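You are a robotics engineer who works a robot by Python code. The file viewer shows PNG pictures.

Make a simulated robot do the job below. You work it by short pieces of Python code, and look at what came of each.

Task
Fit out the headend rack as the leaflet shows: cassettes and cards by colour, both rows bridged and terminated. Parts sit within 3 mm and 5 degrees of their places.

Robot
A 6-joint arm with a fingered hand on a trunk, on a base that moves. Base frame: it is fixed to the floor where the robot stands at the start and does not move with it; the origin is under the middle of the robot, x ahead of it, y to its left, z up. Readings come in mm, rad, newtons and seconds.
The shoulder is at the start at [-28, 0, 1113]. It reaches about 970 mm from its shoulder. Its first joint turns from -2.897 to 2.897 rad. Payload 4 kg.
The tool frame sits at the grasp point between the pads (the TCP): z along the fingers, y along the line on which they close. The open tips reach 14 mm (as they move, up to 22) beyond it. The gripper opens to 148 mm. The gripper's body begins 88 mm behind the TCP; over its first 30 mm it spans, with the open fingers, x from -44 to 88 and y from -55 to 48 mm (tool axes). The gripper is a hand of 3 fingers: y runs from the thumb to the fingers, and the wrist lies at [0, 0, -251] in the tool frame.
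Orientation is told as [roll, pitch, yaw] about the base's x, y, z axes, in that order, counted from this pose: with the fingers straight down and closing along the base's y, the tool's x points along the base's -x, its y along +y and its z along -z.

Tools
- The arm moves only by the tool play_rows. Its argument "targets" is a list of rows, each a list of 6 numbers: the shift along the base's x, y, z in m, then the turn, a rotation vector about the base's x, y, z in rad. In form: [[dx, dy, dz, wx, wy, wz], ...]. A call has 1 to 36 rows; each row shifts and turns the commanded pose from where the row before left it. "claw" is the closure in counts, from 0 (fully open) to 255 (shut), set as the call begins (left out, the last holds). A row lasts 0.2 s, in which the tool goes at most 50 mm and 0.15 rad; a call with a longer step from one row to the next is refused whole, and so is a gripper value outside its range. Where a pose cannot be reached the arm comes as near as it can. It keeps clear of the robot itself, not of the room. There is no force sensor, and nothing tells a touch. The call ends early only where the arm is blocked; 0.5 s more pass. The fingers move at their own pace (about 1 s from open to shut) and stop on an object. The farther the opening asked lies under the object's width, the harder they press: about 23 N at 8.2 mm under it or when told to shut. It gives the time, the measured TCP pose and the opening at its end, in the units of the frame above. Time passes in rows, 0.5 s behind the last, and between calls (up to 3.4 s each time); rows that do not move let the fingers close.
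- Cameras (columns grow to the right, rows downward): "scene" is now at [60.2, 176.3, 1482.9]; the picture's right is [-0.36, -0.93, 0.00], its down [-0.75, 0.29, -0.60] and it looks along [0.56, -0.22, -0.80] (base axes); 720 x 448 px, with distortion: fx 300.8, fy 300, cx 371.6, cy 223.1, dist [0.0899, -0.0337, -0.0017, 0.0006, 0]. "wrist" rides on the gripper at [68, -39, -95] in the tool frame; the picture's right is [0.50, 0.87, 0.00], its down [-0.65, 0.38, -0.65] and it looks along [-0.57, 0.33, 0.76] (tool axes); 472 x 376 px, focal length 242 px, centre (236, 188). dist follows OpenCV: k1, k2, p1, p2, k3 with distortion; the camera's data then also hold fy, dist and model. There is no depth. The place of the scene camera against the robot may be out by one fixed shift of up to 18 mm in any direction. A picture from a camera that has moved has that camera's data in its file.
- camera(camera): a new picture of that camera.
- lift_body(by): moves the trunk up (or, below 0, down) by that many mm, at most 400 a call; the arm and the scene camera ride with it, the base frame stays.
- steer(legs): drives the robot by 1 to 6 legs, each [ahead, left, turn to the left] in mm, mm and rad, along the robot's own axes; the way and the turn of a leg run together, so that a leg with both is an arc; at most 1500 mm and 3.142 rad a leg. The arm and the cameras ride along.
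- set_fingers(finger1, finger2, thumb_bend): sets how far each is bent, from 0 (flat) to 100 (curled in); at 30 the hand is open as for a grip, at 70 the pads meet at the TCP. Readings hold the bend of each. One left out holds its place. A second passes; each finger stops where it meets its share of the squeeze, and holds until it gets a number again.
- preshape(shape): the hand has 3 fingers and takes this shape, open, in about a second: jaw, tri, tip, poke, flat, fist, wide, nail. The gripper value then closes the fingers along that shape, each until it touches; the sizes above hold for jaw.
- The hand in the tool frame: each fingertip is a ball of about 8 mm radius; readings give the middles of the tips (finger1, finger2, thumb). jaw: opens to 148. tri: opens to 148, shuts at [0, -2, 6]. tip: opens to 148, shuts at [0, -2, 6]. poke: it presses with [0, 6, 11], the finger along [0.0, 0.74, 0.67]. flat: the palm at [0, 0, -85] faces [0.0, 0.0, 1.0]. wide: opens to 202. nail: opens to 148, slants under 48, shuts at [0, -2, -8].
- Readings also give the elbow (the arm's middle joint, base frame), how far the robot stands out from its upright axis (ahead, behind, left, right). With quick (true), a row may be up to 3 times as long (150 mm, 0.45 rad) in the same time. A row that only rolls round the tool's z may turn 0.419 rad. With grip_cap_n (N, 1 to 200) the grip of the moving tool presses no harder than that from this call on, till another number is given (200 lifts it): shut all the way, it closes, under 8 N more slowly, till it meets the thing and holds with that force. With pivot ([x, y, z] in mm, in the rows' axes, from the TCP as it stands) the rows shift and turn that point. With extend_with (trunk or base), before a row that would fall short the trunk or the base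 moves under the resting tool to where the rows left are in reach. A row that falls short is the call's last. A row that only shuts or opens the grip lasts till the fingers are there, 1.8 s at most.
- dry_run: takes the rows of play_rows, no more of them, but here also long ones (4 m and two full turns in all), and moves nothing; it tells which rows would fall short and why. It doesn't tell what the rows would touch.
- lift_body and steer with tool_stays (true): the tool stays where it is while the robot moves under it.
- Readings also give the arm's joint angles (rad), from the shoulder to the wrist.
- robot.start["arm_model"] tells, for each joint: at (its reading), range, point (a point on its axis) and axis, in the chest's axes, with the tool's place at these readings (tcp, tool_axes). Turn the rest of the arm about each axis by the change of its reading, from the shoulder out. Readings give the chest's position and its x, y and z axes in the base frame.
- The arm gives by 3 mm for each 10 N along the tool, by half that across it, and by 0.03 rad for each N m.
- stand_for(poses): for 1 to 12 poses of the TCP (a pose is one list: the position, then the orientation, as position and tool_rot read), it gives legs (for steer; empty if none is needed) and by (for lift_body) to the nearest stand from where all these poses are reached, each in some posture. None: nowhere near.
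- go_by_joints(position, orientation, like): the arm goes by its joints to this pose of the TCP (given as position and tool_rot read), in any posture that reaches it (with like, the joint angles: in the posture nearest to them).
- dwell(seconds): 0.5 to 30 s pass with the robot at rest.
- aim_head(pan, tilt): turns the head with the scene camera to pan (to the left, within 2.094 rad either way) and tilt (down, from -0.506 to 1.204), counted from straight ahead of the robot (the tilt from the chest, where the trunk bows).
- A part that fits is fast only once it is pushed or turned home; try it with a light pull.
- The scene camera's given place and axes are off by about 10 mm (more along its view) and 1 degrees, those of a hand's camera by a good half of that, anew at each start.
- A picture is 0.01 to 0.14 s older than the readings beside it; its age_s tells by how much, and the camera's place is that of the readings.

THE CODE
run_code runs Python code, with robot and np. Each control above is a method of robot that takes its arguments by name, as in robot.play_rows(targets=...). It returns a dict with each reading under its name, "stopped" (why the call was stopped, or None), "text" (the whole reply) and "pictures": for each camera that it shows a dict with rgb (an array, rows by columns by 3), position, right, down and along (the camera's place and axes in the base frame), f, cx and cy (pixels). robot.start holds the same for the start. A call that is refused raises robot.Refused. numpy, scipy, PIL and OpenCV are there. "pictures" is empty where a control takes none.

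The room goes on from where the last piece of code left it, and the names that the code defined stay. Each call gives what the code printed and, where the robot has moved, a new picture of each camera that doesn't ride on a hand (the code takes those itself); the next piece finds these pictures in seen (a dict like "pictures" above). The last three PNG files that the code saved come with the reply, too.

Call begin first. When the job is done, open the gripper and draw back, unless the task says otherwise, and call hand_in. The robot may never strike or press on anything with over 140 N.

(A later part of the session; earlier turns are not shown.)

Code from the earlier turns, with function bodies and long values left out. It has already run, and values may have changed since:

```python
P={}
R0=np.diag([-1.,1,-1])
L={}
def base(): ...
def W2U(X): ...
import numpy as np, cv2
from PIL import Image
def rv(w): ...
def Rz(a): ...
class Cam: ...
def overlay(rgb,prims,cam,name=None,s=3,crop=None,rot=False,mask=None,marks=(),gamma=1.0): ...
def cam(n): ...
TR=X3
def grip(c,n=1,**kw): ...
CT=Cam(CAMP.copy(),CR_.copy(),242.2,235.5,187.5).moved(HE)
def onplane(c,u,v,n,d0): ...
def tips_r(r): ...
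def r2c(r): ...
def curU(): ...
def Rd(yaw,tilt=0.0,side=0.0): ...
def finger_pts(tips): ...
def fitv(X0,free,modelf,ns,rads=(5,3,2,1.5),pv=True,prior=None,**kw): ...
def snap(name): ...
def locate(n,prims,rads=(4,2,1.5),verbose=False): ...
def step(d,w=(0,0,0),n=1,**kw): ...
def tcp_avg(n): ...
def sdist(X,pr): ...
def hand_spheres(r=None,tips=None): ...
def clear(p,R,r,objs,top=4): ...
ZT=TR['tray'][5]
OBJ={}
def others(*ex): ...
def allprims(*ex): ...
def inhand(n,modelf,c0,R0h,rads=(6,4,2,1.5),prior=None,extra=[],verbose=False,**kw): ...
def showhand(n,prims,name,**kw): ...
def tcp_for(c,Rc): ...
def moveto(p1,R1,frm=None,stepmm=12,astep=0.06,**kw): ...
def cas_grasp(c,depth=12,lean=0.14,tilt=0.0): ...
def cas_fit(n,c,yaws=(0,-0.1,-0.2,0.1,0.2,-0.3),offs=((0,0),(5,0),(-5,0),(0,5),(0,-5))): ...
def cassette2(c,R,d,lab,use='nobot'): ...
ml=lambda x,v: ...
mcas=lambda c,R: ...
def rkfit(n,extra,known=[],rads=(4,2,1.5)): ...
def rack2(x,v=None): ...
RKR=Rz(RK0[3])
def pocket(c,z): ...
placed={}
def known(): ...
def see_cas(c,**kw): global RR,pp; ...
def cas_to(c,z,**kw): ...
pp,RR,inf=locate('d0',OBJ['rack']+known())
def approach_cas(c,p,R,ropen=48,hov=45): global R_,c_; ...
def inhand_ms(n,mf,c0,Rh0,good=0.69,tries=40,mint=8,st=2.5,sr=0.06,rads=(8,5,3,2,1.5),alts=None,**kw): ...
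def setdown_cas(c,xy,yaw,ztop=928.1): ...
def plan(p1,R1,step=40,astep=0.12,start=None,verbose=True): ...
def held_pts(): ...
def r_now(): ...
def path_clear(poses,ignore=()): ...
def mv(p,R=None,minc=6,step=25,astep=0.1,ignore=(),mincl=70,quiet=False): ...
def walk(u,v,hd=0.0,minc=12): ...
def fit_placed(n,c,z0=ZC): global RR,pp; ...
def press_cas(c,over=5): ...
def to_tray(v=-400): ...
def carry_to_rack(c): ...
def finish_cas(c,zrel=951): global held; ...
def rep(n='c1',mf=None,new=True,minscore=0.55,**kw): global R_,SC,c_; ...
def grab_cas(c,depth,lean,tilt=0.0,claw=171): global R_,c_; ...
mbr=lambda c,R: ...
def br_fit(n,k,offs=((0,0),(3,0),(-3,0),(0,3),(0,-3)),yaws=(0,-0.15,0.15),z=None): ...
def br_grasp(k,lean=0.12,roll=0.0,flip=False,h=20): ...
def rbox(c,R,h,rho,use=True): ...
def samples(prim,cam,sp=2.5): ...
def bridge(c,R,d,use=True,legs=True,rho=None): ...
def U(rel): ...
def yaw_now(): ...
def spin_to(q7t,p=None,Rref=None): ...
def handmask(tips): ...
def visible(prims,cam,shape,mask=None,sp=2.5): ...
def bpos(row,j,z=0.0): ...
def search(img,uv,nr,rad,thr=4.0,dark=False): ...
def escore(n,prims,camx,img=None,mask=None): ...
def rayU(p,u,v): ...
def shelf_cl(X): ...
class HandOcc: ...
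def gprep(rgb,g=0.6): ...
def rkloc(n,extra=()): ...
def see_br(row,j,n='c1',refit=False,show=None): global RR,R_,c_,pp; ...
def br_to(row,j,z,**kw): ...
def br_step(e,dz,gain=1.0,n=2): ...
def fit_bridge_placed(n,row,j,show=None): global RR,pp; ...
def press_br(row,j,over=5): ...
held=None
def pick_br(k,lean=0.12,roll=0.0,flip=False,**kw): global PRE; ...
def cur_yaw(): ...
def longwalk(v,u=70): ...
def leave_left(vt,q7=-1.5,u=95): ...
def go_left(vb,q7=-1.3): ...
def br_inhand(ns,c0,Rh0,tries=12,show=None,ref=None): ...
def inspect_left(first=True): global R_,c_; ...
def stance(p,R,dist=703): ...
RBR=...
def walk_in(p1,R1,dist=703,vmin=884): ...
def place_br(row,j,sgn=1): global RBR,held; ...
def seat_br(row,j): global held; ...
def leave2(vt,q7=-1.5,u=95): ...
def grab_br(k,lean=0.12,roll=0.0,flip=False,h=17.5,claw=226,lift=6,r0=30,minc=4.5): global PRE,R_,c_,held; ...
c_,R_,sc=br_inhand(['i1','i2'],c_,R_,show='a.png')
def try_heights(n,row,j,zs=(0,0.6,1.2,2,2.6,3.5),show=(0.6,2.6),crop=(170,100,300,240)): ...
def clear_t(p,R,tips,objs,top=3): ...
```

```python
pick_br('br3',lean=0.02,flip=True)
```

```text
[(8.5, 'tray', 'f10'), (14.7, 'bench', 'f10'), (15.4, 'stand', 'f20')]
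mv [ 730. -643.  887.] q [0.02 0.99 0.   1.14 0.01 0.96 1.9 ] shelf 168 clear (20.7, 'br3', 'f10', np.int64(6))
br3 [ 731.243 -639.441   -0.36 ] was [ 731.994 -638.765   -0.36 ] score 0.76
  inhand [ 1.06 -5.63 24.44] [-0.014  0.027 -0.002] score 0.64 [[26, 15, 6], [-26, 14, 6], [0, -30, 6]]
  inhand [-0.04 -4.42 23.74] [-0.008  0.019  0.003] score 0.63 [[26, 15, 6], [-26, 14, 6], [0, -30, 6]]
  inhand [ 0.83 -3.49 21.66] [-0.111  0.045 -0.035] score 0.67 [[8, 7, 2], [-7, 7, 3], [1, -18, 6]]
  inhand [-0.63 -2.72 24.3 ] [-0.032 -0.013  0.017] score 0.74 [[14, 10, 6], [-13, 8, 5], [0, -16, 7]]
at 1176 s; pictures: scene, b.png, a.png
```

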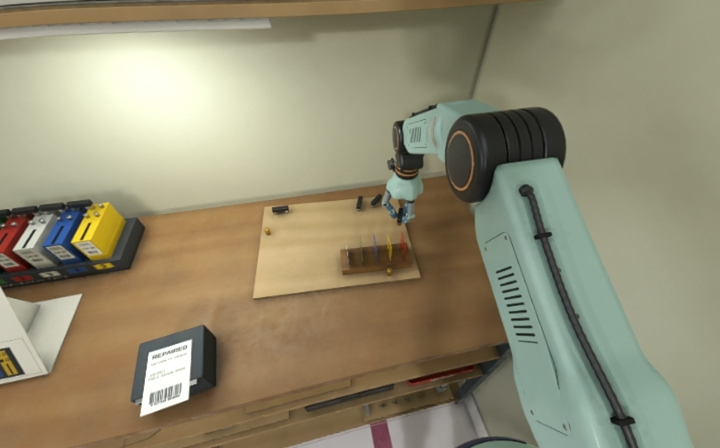

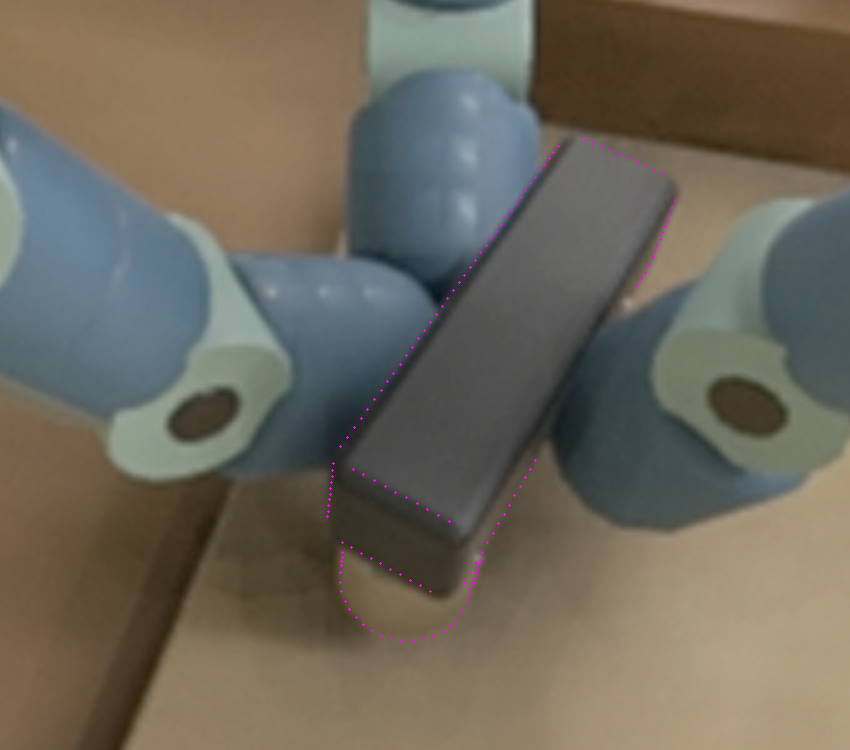

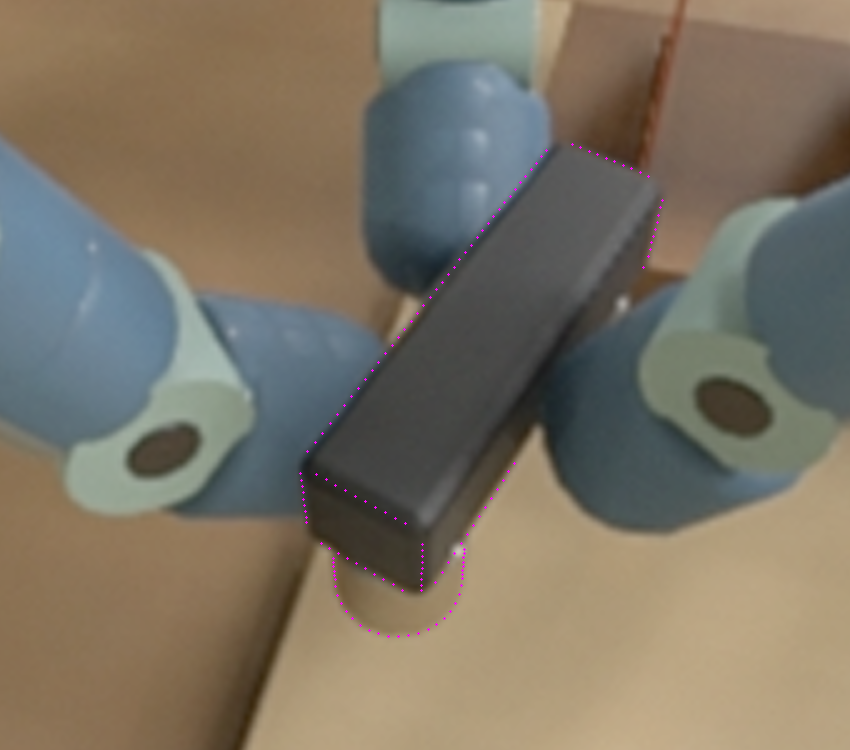

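```python
go_left(1110,q7=1.8)
inspect_left()
c_,R_,sc=br_inhand(['i1','i2'],c_,R_,show='a.png')
def turn_round():
    mv([770,480,1015],Rd(np.pi/2+0.7),quiet=True); mv([785,480,1020],Rd(np.pi),quiet=True); mv([790,480,1020],Rd(1.5*np.pi),quiet=True); print(L['joint angles'])
turn_round()
```

```text
walk (55, np.float64(241.82516432326372), 0.0) clear (211.2, 'leaflet', 'held', np.int64(23)) base now [ 44.2 227.8   0. ] 0.008
walk (70, 1110, 0.0) clear (203.4, 'leaflet', 'held', np.int64(11)) base now [  66.9 1092.     0. ] 0.005
walk (600, 1110, 0.0) clear (148.4, 'leaflet', 'held', np.int64(23)) base now [ 614.6 1108.8    0. ] 0.004
walk (683, 1110, 0.0) clear (136.8, 'leaflet', 'held', np.int64(14)) base now [ 684.4 1111.     0. ] 0.001
  inhand [-1.08 -2.66 25.75] [-0.023 -0.025  0.029] score 0.7 [[14, 10, 6], [-13, 8, 5], [0, -16, 7]]
  inhand [-1.06 -2.62 25.74] [-0.027 -0.025  0.028] score 0.81 [[14, 10, 6], [-13, 8, 5], [0, -16, 7]]
  inhand [-0.84 -2.67 25.48] [-0.028 -0.021  0.026] score 0.75 [[14, 10, 6], [-13, 8, 5], [0, -16, 7]]
  inhand [-1.07 -2.64 25.75] [-0.025 -0.025  0.028] score 0.75 [[14, 10, 6], [-13, 8, 5], [0, -16, 7]]
[1.408, 0.855, 0.0, 1.122, 0.093, 1.15, -1.436]
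at 1220 s; pictures: scene, a.png
```

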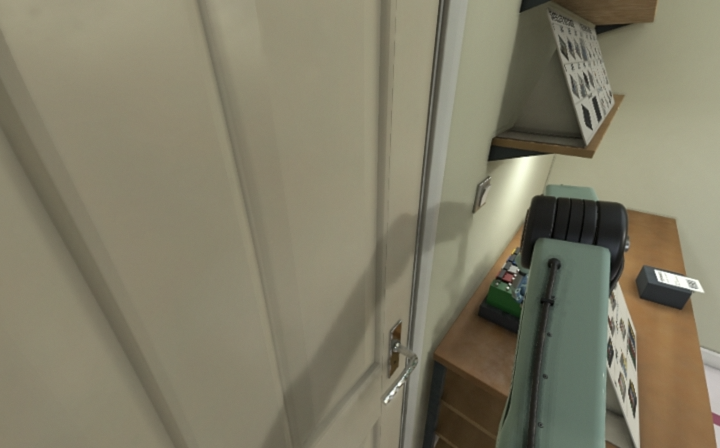

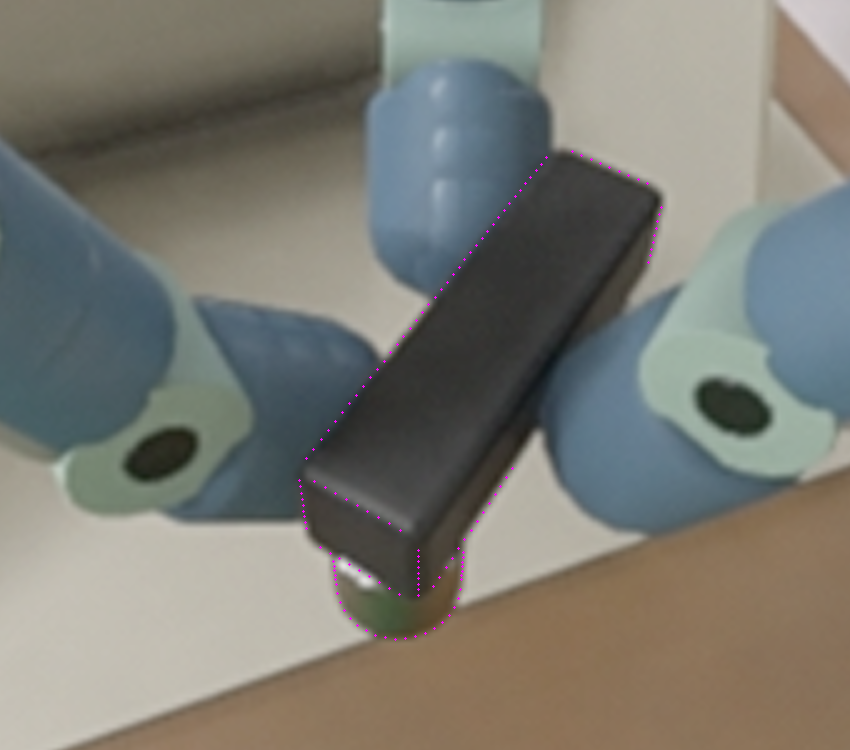

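```python
place_br(1,0,-1)
print(clear_t(*tcp_for(bpos(1,0,1),RBR),L['fingertips'],others('br3'),3))
```

```text
stance 1017.6608663775876
walk (683, np.float64(1147.6608663775876), 0.0) clear (78.1, 'leaflet', 'cam', np.int64(23)) base now [ 683.  1145.5    0. ] 0.006
mv [ 839.  473. 1007.] q [ 1.34  1.12  0.    0.62  0.06  1.41 -1.37] shelf 117 clear (54.6, 'wall', 'palm', np.int64(5))
walk (683, np.float64(1017.6608663775876), 0.0) clear (31.6, 'green', 'held', np.int64(11)) base now [ 680.1 1021.     0. ] -0.007
mv [ 853.  345. 1007.] q [ 1.31  1.11  0.    0.64  0.06  1.4  -1.35] shelf 93 clear (23.4, 'br1', 'held', np.int64(1))
   bridge off (along,across,up) [-2.08 -0.03 41.61] rot [ 0.003 -0.004 -0.   ] n 795 0.23 read-seen [-0.9 -1.4 -0.6] [[14, 10, 6], [-13, 8, 5], [0, -16, 7]]
   bridge off (along,across,up) [ 0.87 -0.05 19.11] rot [-0.002  0.006 -0.   ] n 820 0.25 read-seen [-0.4 -0.7 -0.5] [[14, 10, 6], [-13, 8, 5], [0, -16, 7]]
   bridge off (along,across,up) [-0.95  0.17 14.15] rot [-0.003  0.005 -0.   ] n 824 0.25 read-seen [-0.3 -1.   0.1] [[14, 10, 6], [-13, 8, 5], [0, -16, 7]]
   bridge off (along,across,up) [-0.79  0.05 11.25] rot [-0.003  0.005 -0.001] n 813 0.27 read-seen [-0.5 -0.4 -0.7] [[14, 10, 6], [-13, 8, 5], [0, -16, 7]]
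[(1.6, 'br1', 'f20'), (5.4, 'green', 'f10'), (6.1, 'red', 'f20')]
at 1228 s; pictures: scene, a.png
```

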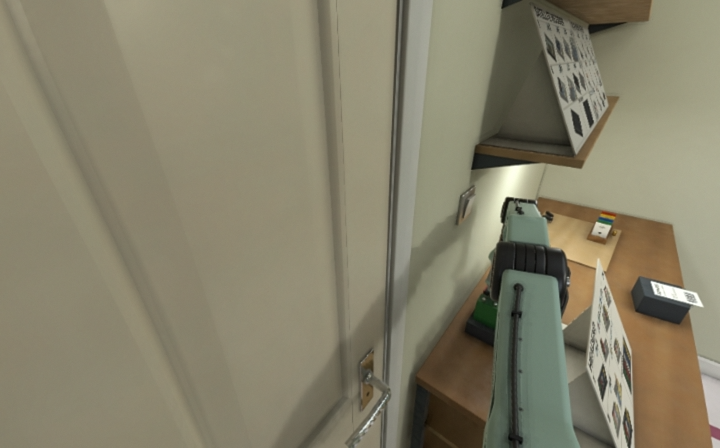

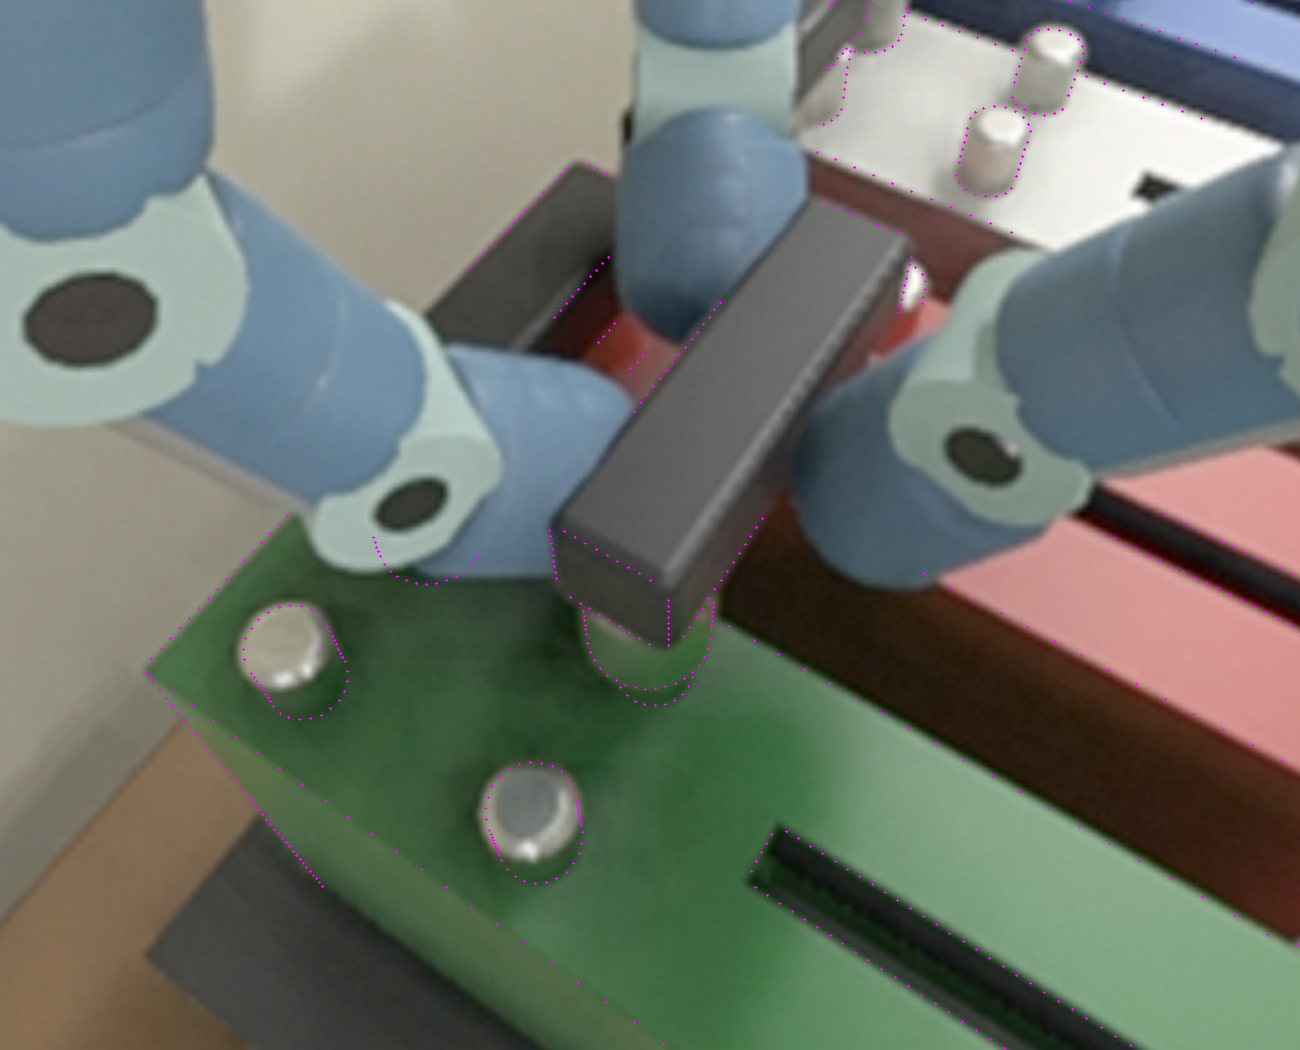

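```python
def seat_front(row,j,zend=1.0):
    global held
    e=RBR.T@(pp+RR@c_-bpos(row,j)); br_step(e,-5.0,0.5,n=3); e,w=see_br(row,j); i1=overlay(P['c1']['rgb'],mbr(c_,R_),CT,None,s=5,crop=(180,110,290,240),rot=True,gamma=0.7)
    if e[2]>8.5: raise RuntimeError('resists')
    step([0,0,-e[2]+zend],n=4); e,w=see_br(row,j); i2=overlay(P['c1']['rgb'],mbr(c_,R_),CT,None,s=5,crop=(180,110,290,240),rot=True,gamma=0.7)
    Image.fromarray(np.hstack([i1,i2])).save('b.png')
    b=fit_bridge_placed('c1',row,j)
    if b[1][2]>5.5: raise RuntimeError('not down')
    k=held[0]; grip(r2c(21.5),3); print(np.round(L['fingertips']).astype(int).tolist()); held=None; step([0,0,26],n=4); grip(r2c(45),1); snap('d0'); b=fit_bridge_placed('d0',row,j,'c.png')
    if b[1][2]>6 or b[0]<0.4: raise RuntimeError('not seated')
    placed[('b',row,j)]=OBJ[k]=mbr(bpos(row,j,0.6),RBR)
    press_br(row,j); snap('d0'); fit_bridge_placed('d0',row,j,'c.png')
seat_front(1,0)
```

```text
bridge off (along,across,up) [-0.63  0.05  5.82] rot [-0.003  0.005 -0.   ] n 826 0.28 read-seen [-1.2 -0.6 -0.3] [[14, 10, 6], [-13, 8, 5], [0, -16, 7]]
   bridge off (along,across,up) [-0.01 -0.04  1.74] rot [-0.002  0.005 -0.   ] n 839 0.3 read-seen [ 0.5 -1.2  1.2] [[14, 10, 6], [-13, 8, 5], [0, -16, 7]]
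   placed (1, 0) [-0.03 -0.03  2.19] [ 0.004 -0.002 -0.003] score 0.56
[[17, 12, 4], [-18, 9, 5], [0, -23, 6]]
   placed (1, 0) [-0.07  0.06  0.52] [-0.005  0.021  0.005] score 0.62
pressed: off aim [0.5 0.1 2.7] [[6, 5, 4], [-5, 4, 6], [0, -5, 6]]
   placed (1, 0) [-0.06  0.03  0.44] [-0.004  0.018  0.004] score 0.63
at 1241 s; pictures: scene, b.png, c.png
```

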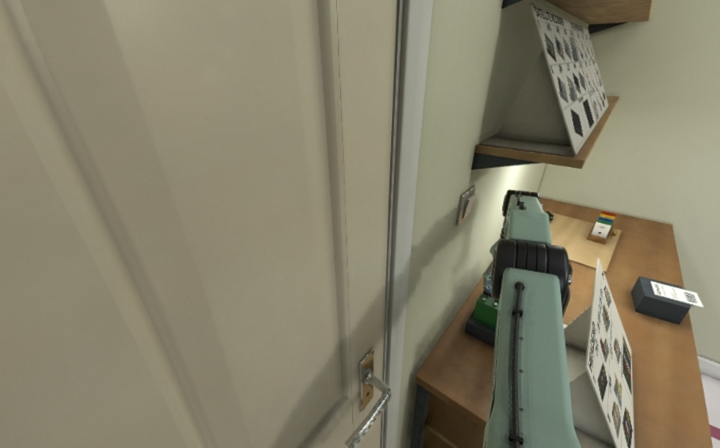

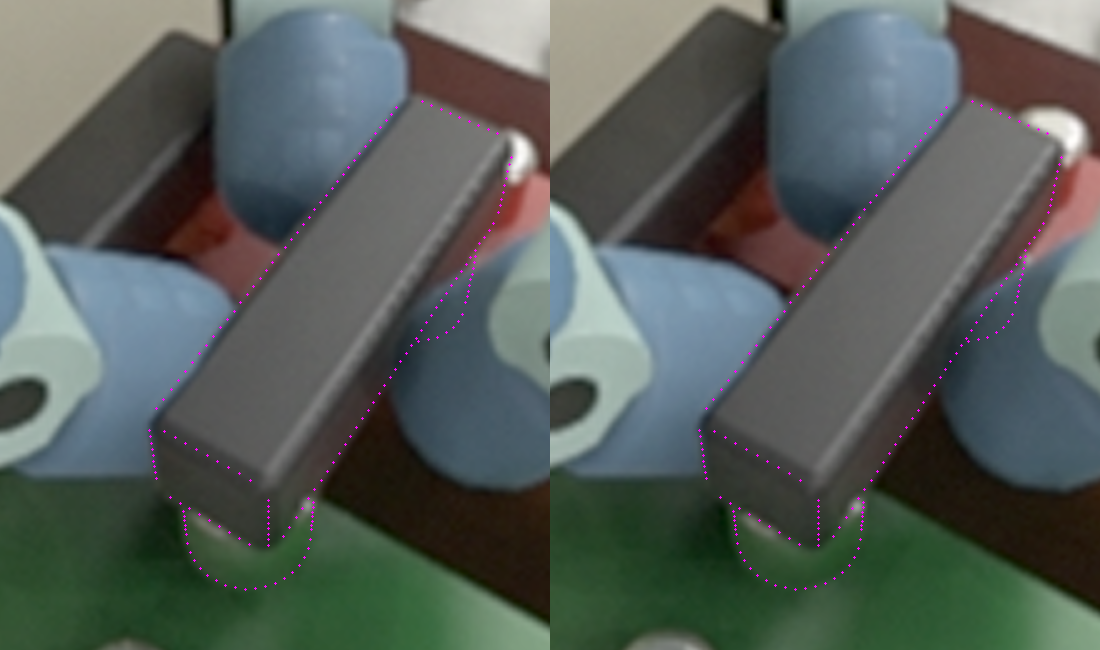

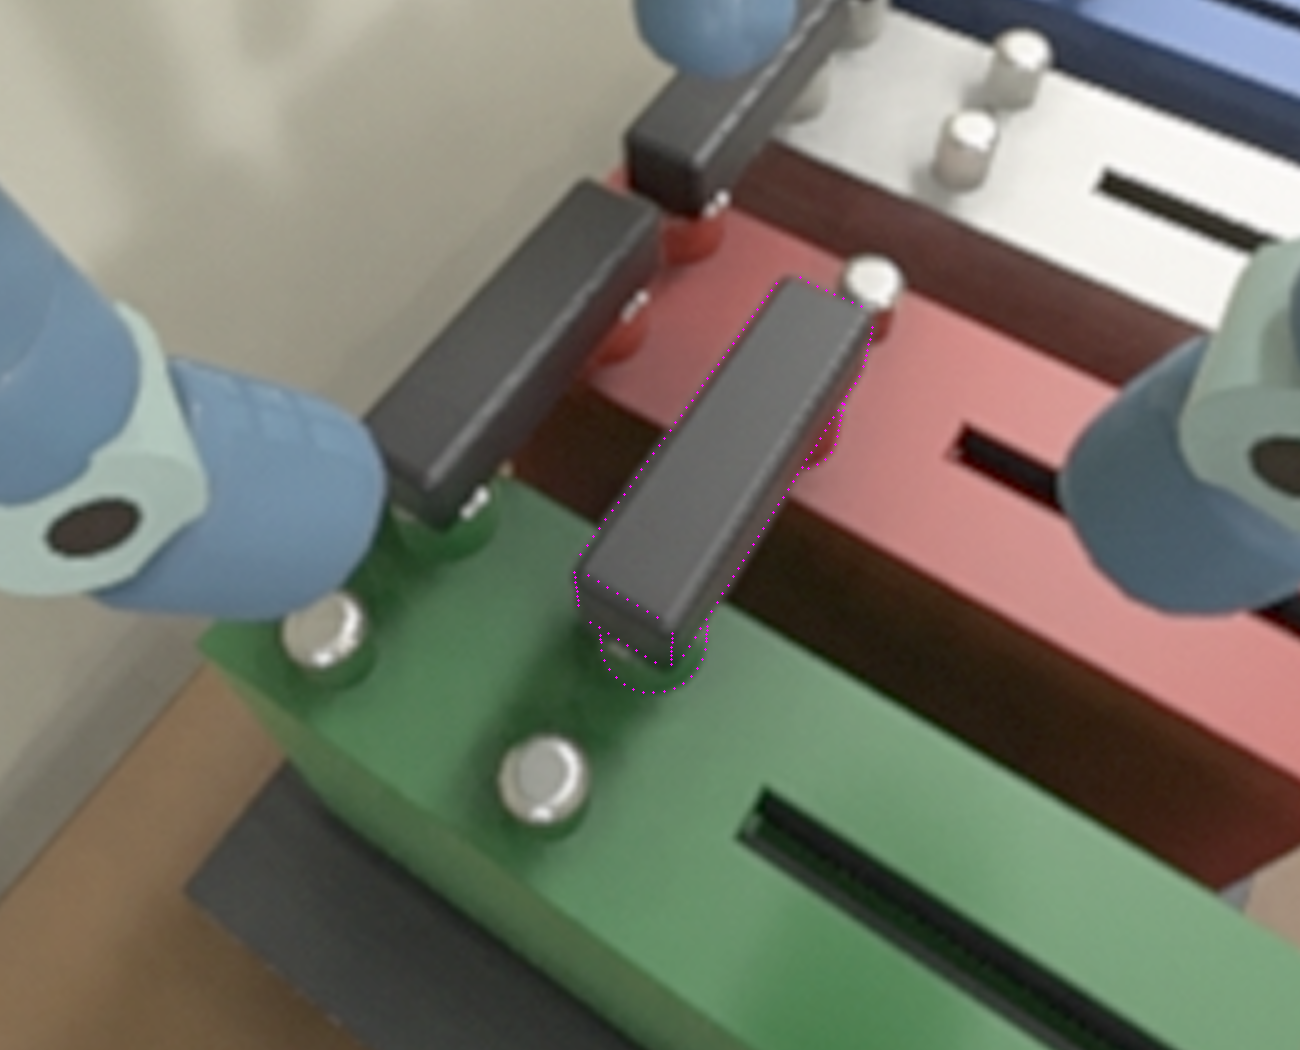

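```python
leave2(-530,q7=1.5,u=95); walk(111,-530)
for k,fl,le,ro in (('br6',True,-0.25,0),('br6',True,-0.22,0.08),('br6',True,-0.22,-0.08),('br5',True,-0.3,0),('br5',False,0.3,0),('br5',False,0.22,0.15),('br5',False,0.22,-0.15)):
    p,R,Rc=br_grasp(k,le,ro,fl,17.5); w=p-R[:,2]*251; print(k,fl,le,ro,clear(p,R,30,others(k),3),np.round(w))
```

```text
walk (683, np.float64(1146.977004068583), 0.0) clear (25.5, 'br3', 'f20', np.int64(2)) base now [ 683.5 1140.2    0. ] 0.011
walk (70, np.float64(1140.4216789643526), 0.0) clear (150.5, 'leaflet', 'f10', np.int64(0)) base now [  63.1 1152.6    0. ] -0.017
walk (55, np.float64(311.27695336146996), 0.0) clear (205.5, 'leaflet', 'f10', np.int64(11)) base now [ 71.3 314.6   0. ] 0.002
walk (70, -530, 0.0) clear (207.8, 'leaflet', 'f10', np.int64(0)) base now [  69.6 -537.5    0. ] 0.005
walk (95, -530, 0.0) clear (257.8, 'card_red', 'f10', np.int64(23)) base now [  96.7 -529.9    0. ] 0.0
walk (111, -530, 0.0) clear (250.7, 'card_red', 'f10', np.int64(23)) base now [ 109.8 -530.3    0. ] 0.004
br6 True -0.25 0 [(2.6, 'tray', 'f20'), (8.8, 'bench', 'f20'), (15.2, 'br5', 'f10')] [ 800. -527. 1095.]
br6 True -0.22 0.08 [(4.9, 'tray', 'f20'), (11.1, 'bench', 'f20'), (11.6, 'wall', 'cam')] [ 814. -511. 1096.]
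br6 True -0.22 -0.08 [(1.8, 'tray', 'f20'), (8.0, 'bench', 'f20'), (13.8, 'br5', 'f10')] [ 800. -548. 1095.]
br5 True -0.3 0 [(1.3, 'tray', 'f20'), (5.9, 'br6', 'th0'), (7.5, 'bench', 'f20')] [ 807. -548. 1091.]
br5 False 0.3 0 [(-7.2, 'br6', 'f11'), (1.3, 'tray', 'f10'), (7.5, 'bench', 'f10')] [ 814. -542. 1091.]
br5 False 0.22 0.15 [(-1.7, 'br6', 'f10'), (5.2, 'tray', 'th0'), (11.5, 'bench', 'th0')] [ 800. -581. 1094.]
br5 False 0.22 -0.15 [(-8.4, 'br6', 'f11'), (0.4, 'tray', 'f10'), (6.7, 'bench', 'f10')] [ 856. -531. 1093.]
at 1282 s; pictures: scene
```

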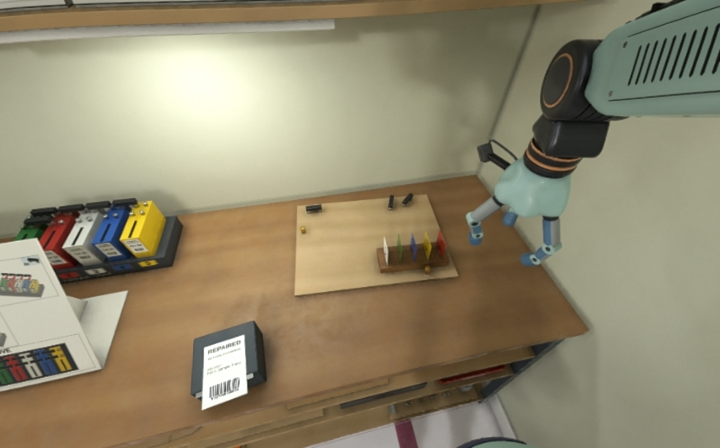

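```python
pick_br('br6',lean=-0.24,flip=True,h=18.3,r0=28.5,minc=3)
```

```text
[(3.9, 'tray', 'f20'), (10.2, 'bench', 'f20'), (15.4, 'br5', 'f10')]
mv [ 858. -549.  887.] q [ 0.    1.19  0.    0.73 -0.11  0.92  1.99] shelf 149 clear (16.3, 'br6', 'f20', np.int64(6))
br6 [ 860.91  -544.997   -0.354] was [ 861.382 -544.659   -0.36 ] score 0.8
  inhand [-4.88 -5.91 22.9 ] [ 0.005 -0.24  -0.002] score 0.62 [[25, 15, 6], [-24, 14, 6], [1, -28, 6]]
  inhand [-4.79 -5.94 23.77] [-0.    -0.234 -0.005] score 0.67 [[25, 15, 6], [-24, 14, 6], [1, -28, 6]]
  inhand [-4.48 -4.21 23.13] [-0.111 -0.234 -0.019] score 0.64 [[8, 5, 2], [-8, 7, 3], [0, -19, 6]]
  inhand [-4.41 -4.56 23.04] [-0.098 -0.243 -0.019] score 0.78 [[8, 5, 2], [-8, 7, 3], [0, -19, 6]]
at 1299 s; pictures: scene, b.png, a.png
```

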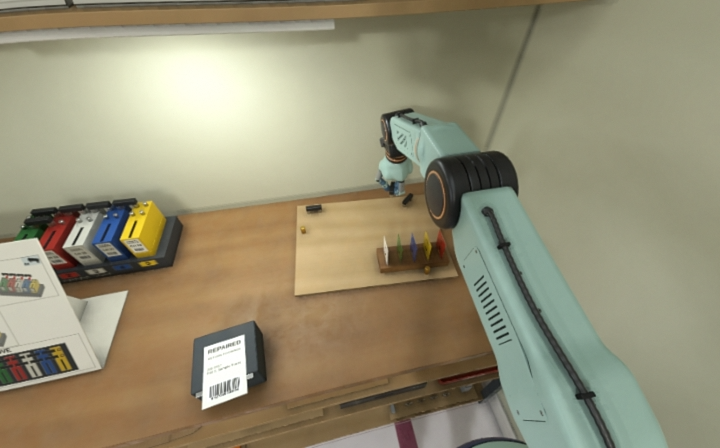

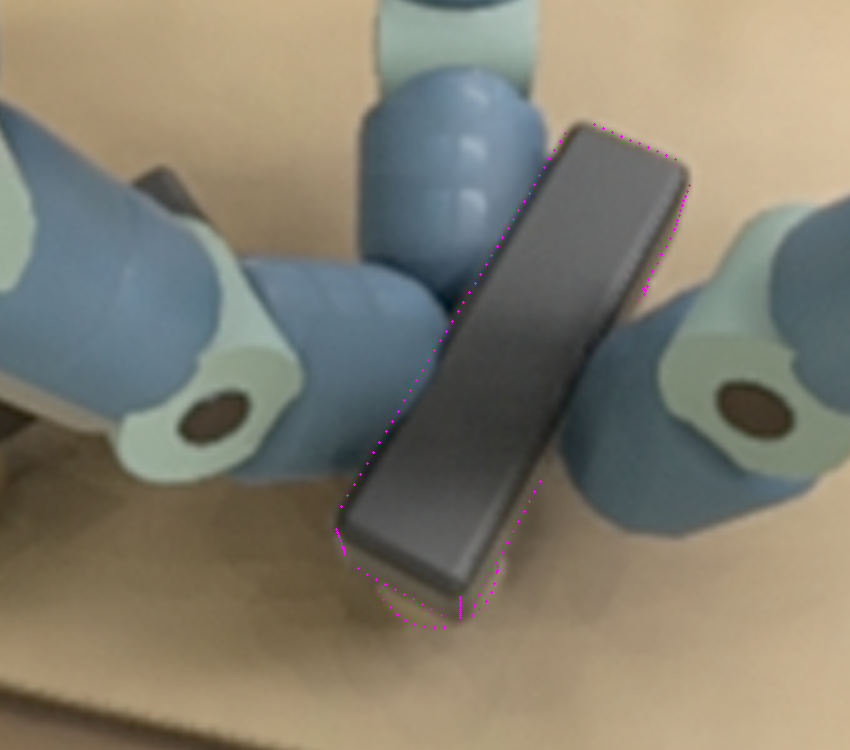

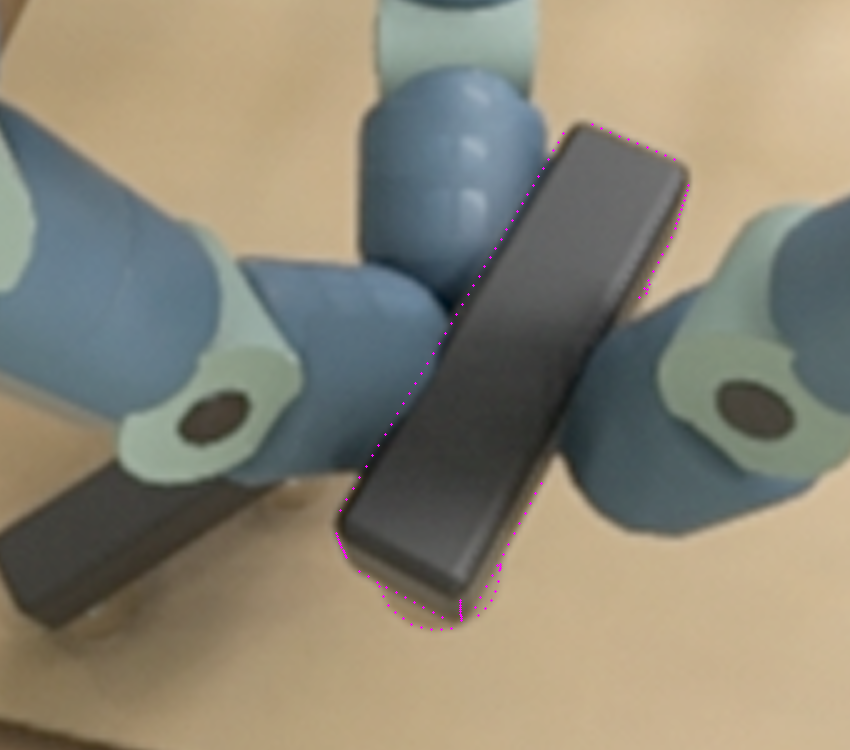

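```python
def set_down(k,uv,yaw,r1=28):
    """yaw: of the part's frame as held"""
    global held,c_,R_
    Rc=Rz(yaw); p,R=tcp_for([*uv,ZT+40],Rc); mv(p,R,minc=8)
    snap('i0'); ref=(c_.copy(),R_.copy(),np.array([2,1.5,2,0.1,0.07,0.07])); c_,R_,sc=br_inhand(['i0'],c_,R_,tries=8,ref=ref,show='b.png')
    if sc<0.55: raise RuntimeError('poor fit')
    p,R=tcp_for([*uv,ZT+8],Rc); moveto(p,R,tcp_avg('i0'),stepmm=10); snap('i0'); p,R=tcp_for([*uv,ZT-0.7],Rc); moveto(p,R,tcp_avg('i0'),stepmm=3)
    print(clear(p,R,r1,others(k),2)); grip(r2c(r1),3); held=None; TR[k]=np.array([*uv,yaw]); OBJ[k]=mbr(np.r_[uv,ZT],Rc)
    step([0,0,35],n=4); snap('e0'); br_fit('e0',k); overlay(P['e0']['rgb'],OBJ[k],cam('e0'),'c.png',rot=True,s=4,crop=(130,50,340,250),gamma=0.7)
set_down('br6',[765,-445],np.pi-0.2)
```

```text
mv [ 762. -451.  891.] q [-0.11  0.87  0.    1.4   0.02  0.52  1.89] shelf 170 clear (25.1, 'wall', 'cam', np.int64(0))
  inhand [-4.41 -4.51 23.24] [-0.099 -0.24  -0.018] score 0.69 [[8, 6, 3], [-8, 7, 3], [0, -19, 6]]
[(0.9, 'tray', 'f20'), (7.1, 'bench', 'f20')]
br6 [ 764.657 -443.798    2.937] was [ 765.    -445.       2.942] score 0.82
at 1305 s; pictures: scene, b.png, c.png
```

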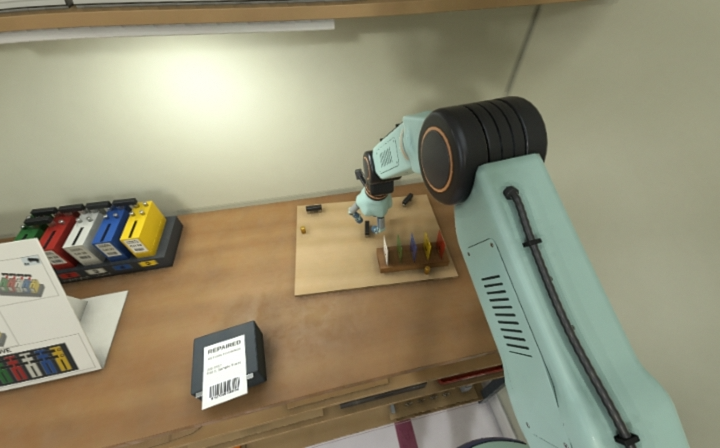

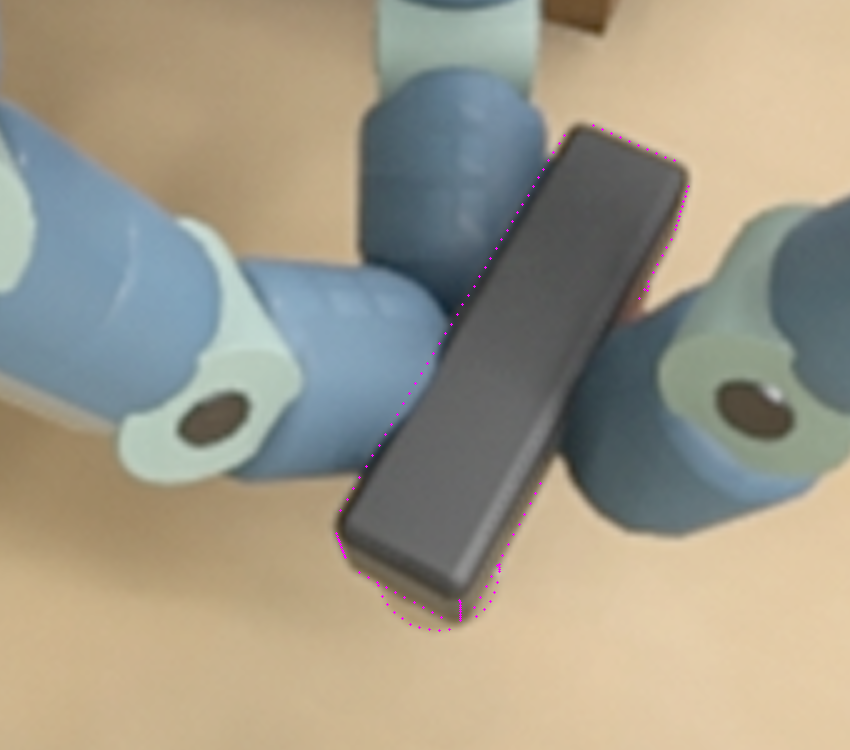

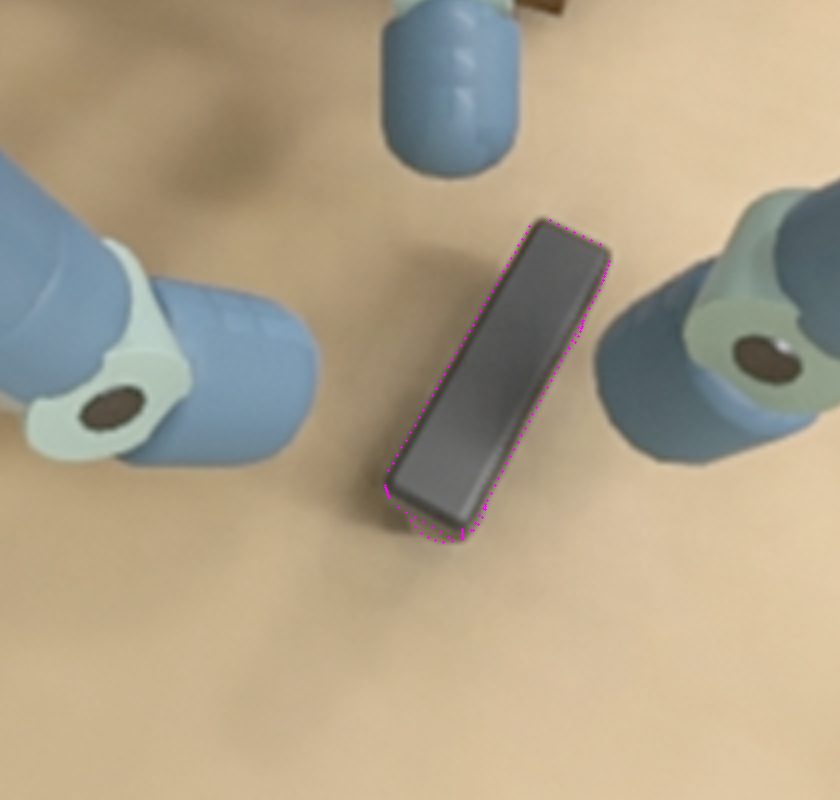

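```python
grab_br('br6',lean=0.03,flip=False)
def carry_front(vb=1110):
    global c_,R_
    p=curU()[0]; mv([p[0]-10,p[1],985],quiet=True); o=W2U(base()[0])
    if o[0]>100: walk(85,o[1])
    go_left(vb,q7=1.8); inspect_left(); c_,R_,sc=br_inhand(['i1','i2'],c_,R_,show='a.png'); turn_round()
carry_front()
```

```text
[(8.2, 'tray', 'f10'), (14.4, 'bench', 'f10'), (28.3, 'card_white', 'f21')]
mv [ 764. -449.  887.] q [-0.11  1.06  0.    0.97  0.    1.06  1.89] shelf 182 clear (16.7, 'br6', 'f20', np.int64(0))
br6 [ 764.707 -443.983    2.936] was [ 764.657 -443.798    2.937] score 0.7
  inhand [ 0.65 -3.9  22.95] [-0.    0.02  0.  ] score 0.64 [[26, 15, 6], [-26, 14, 6], [0, -30, 6]]
  inhand [ 0.66 -5.31 23.05] [-0.004  0.021  0.002] score 0.68 [[26, 15, 6], [-26, 14, 6], [0, -30, 6]]
  inhand [ 1.65 -2.25 20.53] [-0.111  0.068 -0.01 ] score 0.73 [[7, 7, 2], [-8, 6, 2], [0, -17, 5]]
  inhand [ 1.32 -3.08 23.28] [-0.005  0.054 -0.02 ] score 0.68 [[12, 8, 6], [-13, 8, 5], [0, -17, 6]]
walk (85, np.float64(-530.2516526613039), 0.0) clear (59.1, 'card_white', 'held', np.int64(23)) base now [  86.7 -526.     0. ] 0.001
walk (55, np.float64(291.98087275755074), 0.0) clear (211.7, 'leaflet', 'held', np.int64(22)) base now [ 55.4 286.2   0. ] 0.0
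walk (70, 1110, 0.0) clear (201.6, 'leaflet', 'cam', np.int64(10)) base now [  77.1 1098.3    0. ] -0.013
walk (600, 1110, 0.0) clear (151.4, 'leaflet', 'held', np.int64(23)) base now [ 593.4 1112.3    0. ] 0.008
walk (683, 1110, 0.0) clear (139.4, 'leaflet', 'held', np.int64(18)) base now [ 684.8 1108.3    0. ] -0.007
  inhand [ 0.79 -2.51 27.1 ] [-0.023  0.011 -0.023] score 0.67 [[13, 9, 6], [-12, 9, 6], [0, -17, 6]]
  inhand [ 0.03 -2.56 27.84] [-0.006 -0.034 -0.005] score 0.75 [[13, 9, 6], [-12, 9, 6], [0, -17, 6]]
  inhand [ 1.67 -2.75 26.19] [-0.029  0.024 -0.029] score 0.66 [[13, 9, 6], [-12, 9, 6], [0, -17, 6]]
  inhand [ 0.02 -2.57 27.84] [-0.005 -0.035 -0.005] score 0.75 [[13, 9, 6], [-12, 9, 6], [0, -17, 6]]
[1.396, 0.843, 0.0, 1.14, 0.086, 1.147, -1.436]
at 1362 s; pictures: scene, b.png, a.png
```

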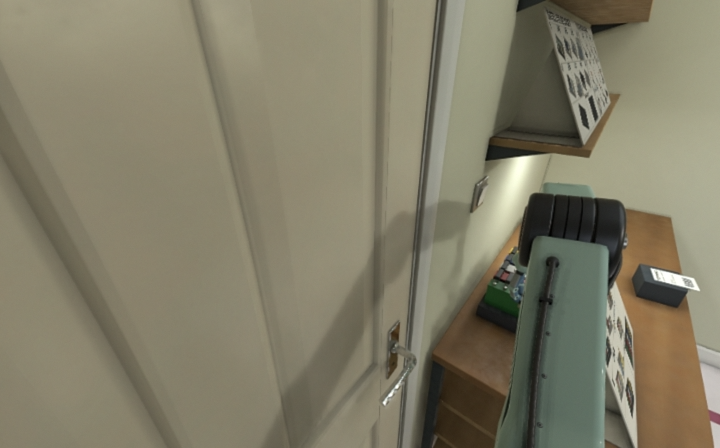

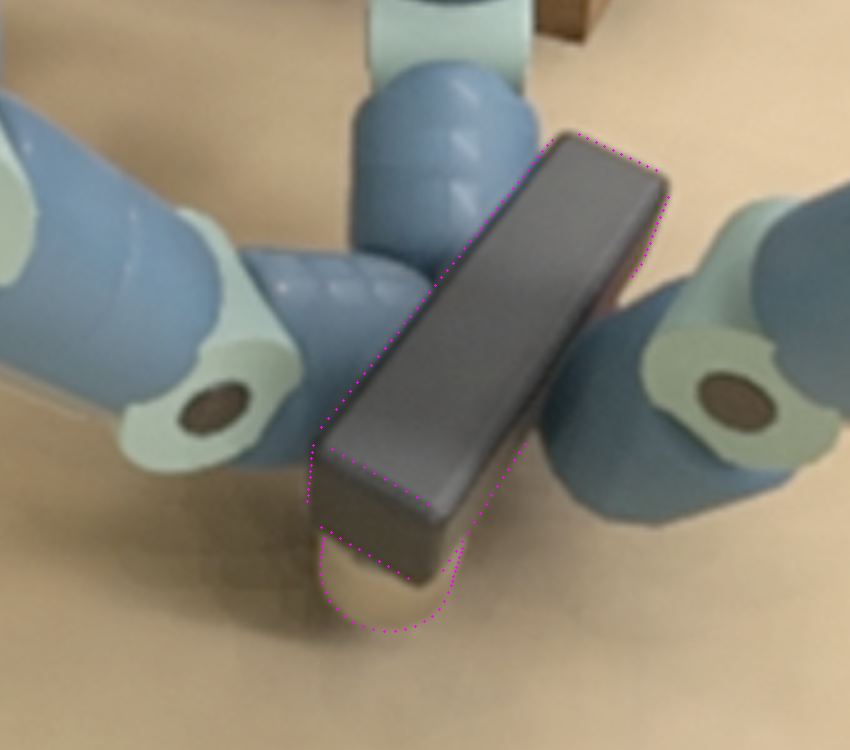

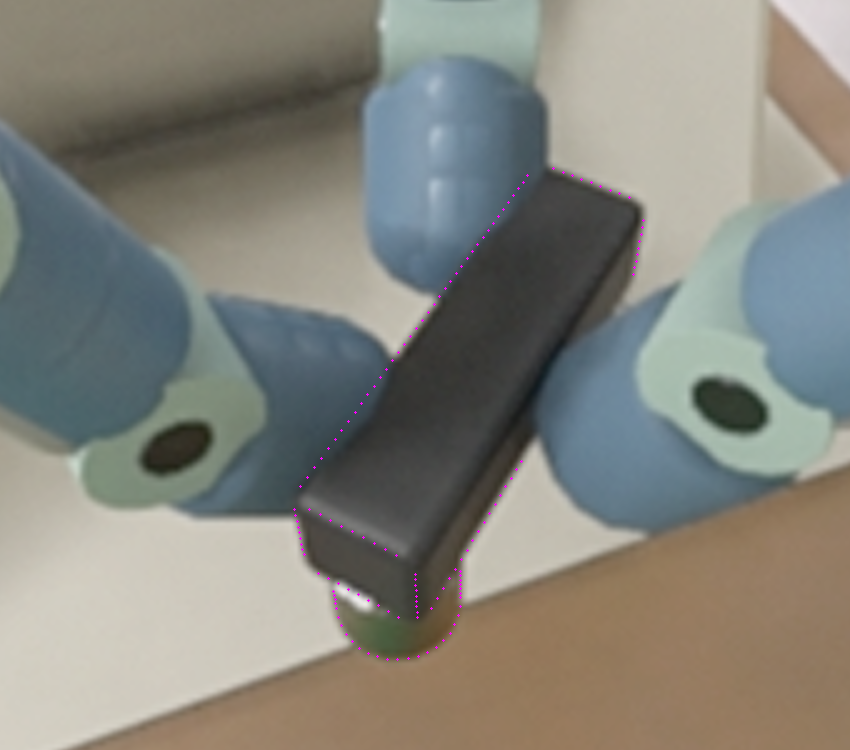

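```python
place_br(1,1,-1)
ref=(c_.copy(),R_.copy(),np.array([1,1,1.5,0.05,0.05,0.05])); br_inhand(['c1'],c_,R_,tries=4,ref=ref)
print(clear_t(*tcp_for(bpos(1,1,1),RBR),L['fingertips'],others('br6'),3))
```

```text
stance 957.3074544706808
walk (683, np.float64(1141.4835515942443), 0.0) clear (80.0, 'leaflet', 'cam', np.int64(0)) base now [ 683.2 1141.     0. ] -0.002
mv [ 838.  469. 1009.] q [ 1.34  1.11  0.    0.63  0.08  1.42 -1.35] shelf 114 clear (60.4, 'wall', 'palm', np.int64(5))
walk (683, np.float64(957.3074544706808), 0.0) clear (15.2, 'br3', 'held', np.int64(21)) base now [681.7 953.3   0. ] -0.002
mv [ 852.  286. 1009.] q [ 1.32  1.09  0.    0.66  0.08  1.4  -1.33] shelf 83 clear (16.3, 'br3', 'held', np.int64(1))
   bridge off (along,across,up) [-1.47  0.67 40.85] rot [ 0.004 -0.005  0.001] n 819 0.28 read-seen [-0.3 -1.4 -0.3] [[13, 9, 6], [-12, 9, 6], [0, -17, 6]]
   bridge off (along,across,up) [ 1.01  0.26 19.03] rot [-0.     0.002 -0.007] n 866 0.31 read-seen [ 0.  -1.1 -0.3] [[13, 9, 6], [-12, 9, 6], [0, -17, 6]]
   bridge off (along,across,up) [-1.29 -0.08 13.66] rot [-0.001  0.002 -0.007] n 847 0.29 read-seen [-0.3 -1.2 -0.1] [[13, 9, 6], [-12, 9, 6], [0, -17, 6]]
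   bridge off (along,across,up) [-0.16  0.06 11.22] rot [-0.001  0.002 -0.006] n 852 0.29 read-seen [-0.5 -0.8  0.8] [[13, 9, 6], [-12, 9, 6], [0, -17, 6]]
  inhand [ 1.17 -2.62 26.4 ] [-0.028  0.011 -0.029] score 0.53 [[13, 9, 6], [-12, 9, 6], [0, -17, 6]]
[(2.8, 'br2', 'f20'), (6.1, 'white', 'f20'), (7.2, 'red', 'f10')]
at 1370 s; pictures: scene, a.png
```

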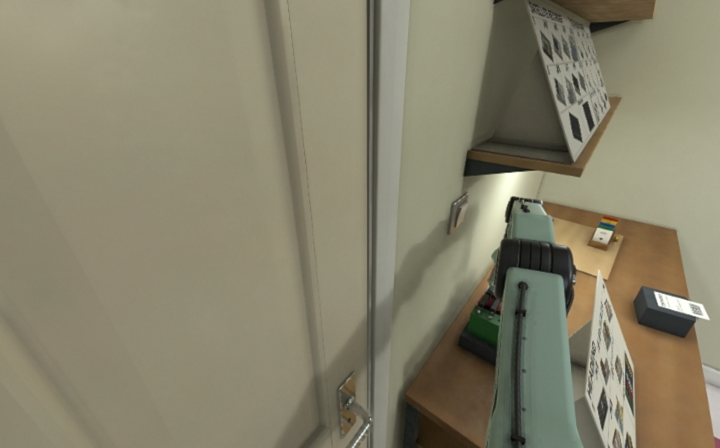

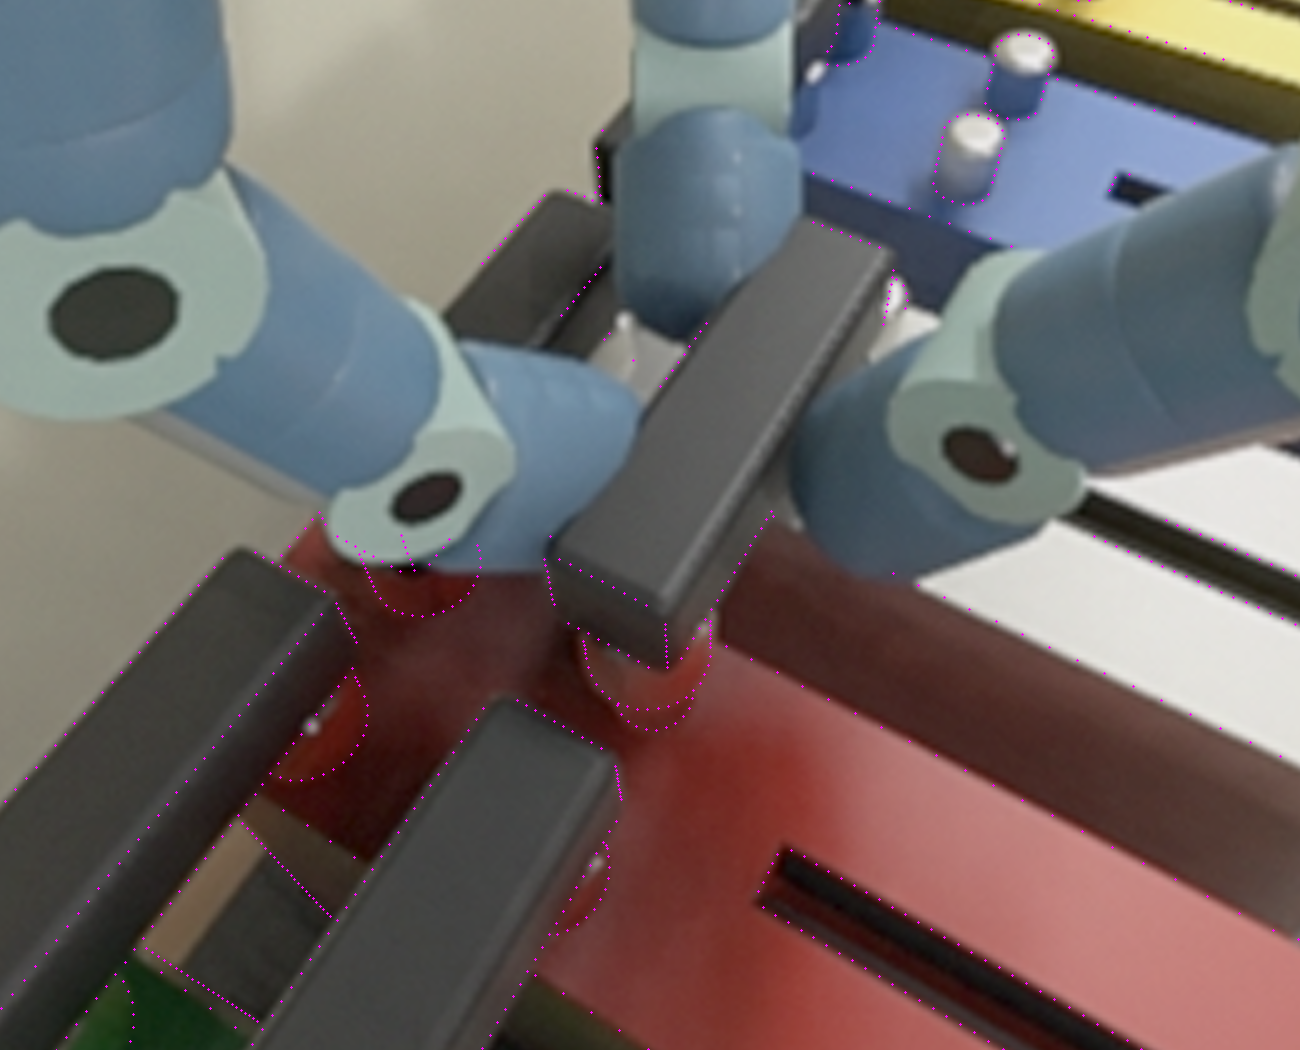

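```python
seat_front(1,1)
```

```text
bridge off (along,across,up) [ 0.32 -0.17  6.05] rot [-0.002  0.001 -0.007] n 866 0.28 read-seen [-0.3 -1.8 -0.7] [[13, 9, 6], [-12, 9, 6], [0, -17, 6]]
   bridge off (along,across,up) [ 0.5  -0.2   1.04] rot [-0.002  0.002 -0.006] n 871 0.28 read-seen [-0.6 -1.6  0.9] [[13, 9, 6], [-12, 9, 6], [0, -17, 6]]
   placed (1, 1) [ 0.01 -0.11  1.76] [0.011 0.005 0.   ] score 0.59
[[18, 12, 5], [-18, 11, 6], [0, -22, 7]]
   placed (1, 1) [-0.05 -0.03  0.39] [ 0.002  0.028 -0.008] score 0.7
pressed: off aim [0.4 1.  2.6] [[3, 4, 6], [-7, 4, 6], [1, -6, 6]]
   placed (1, 1) [-0.07  0.02  0.26] [-0.     0.021 -0.008] score 0.66
at 1383 s; pictures: scene, b.png, c.png
```

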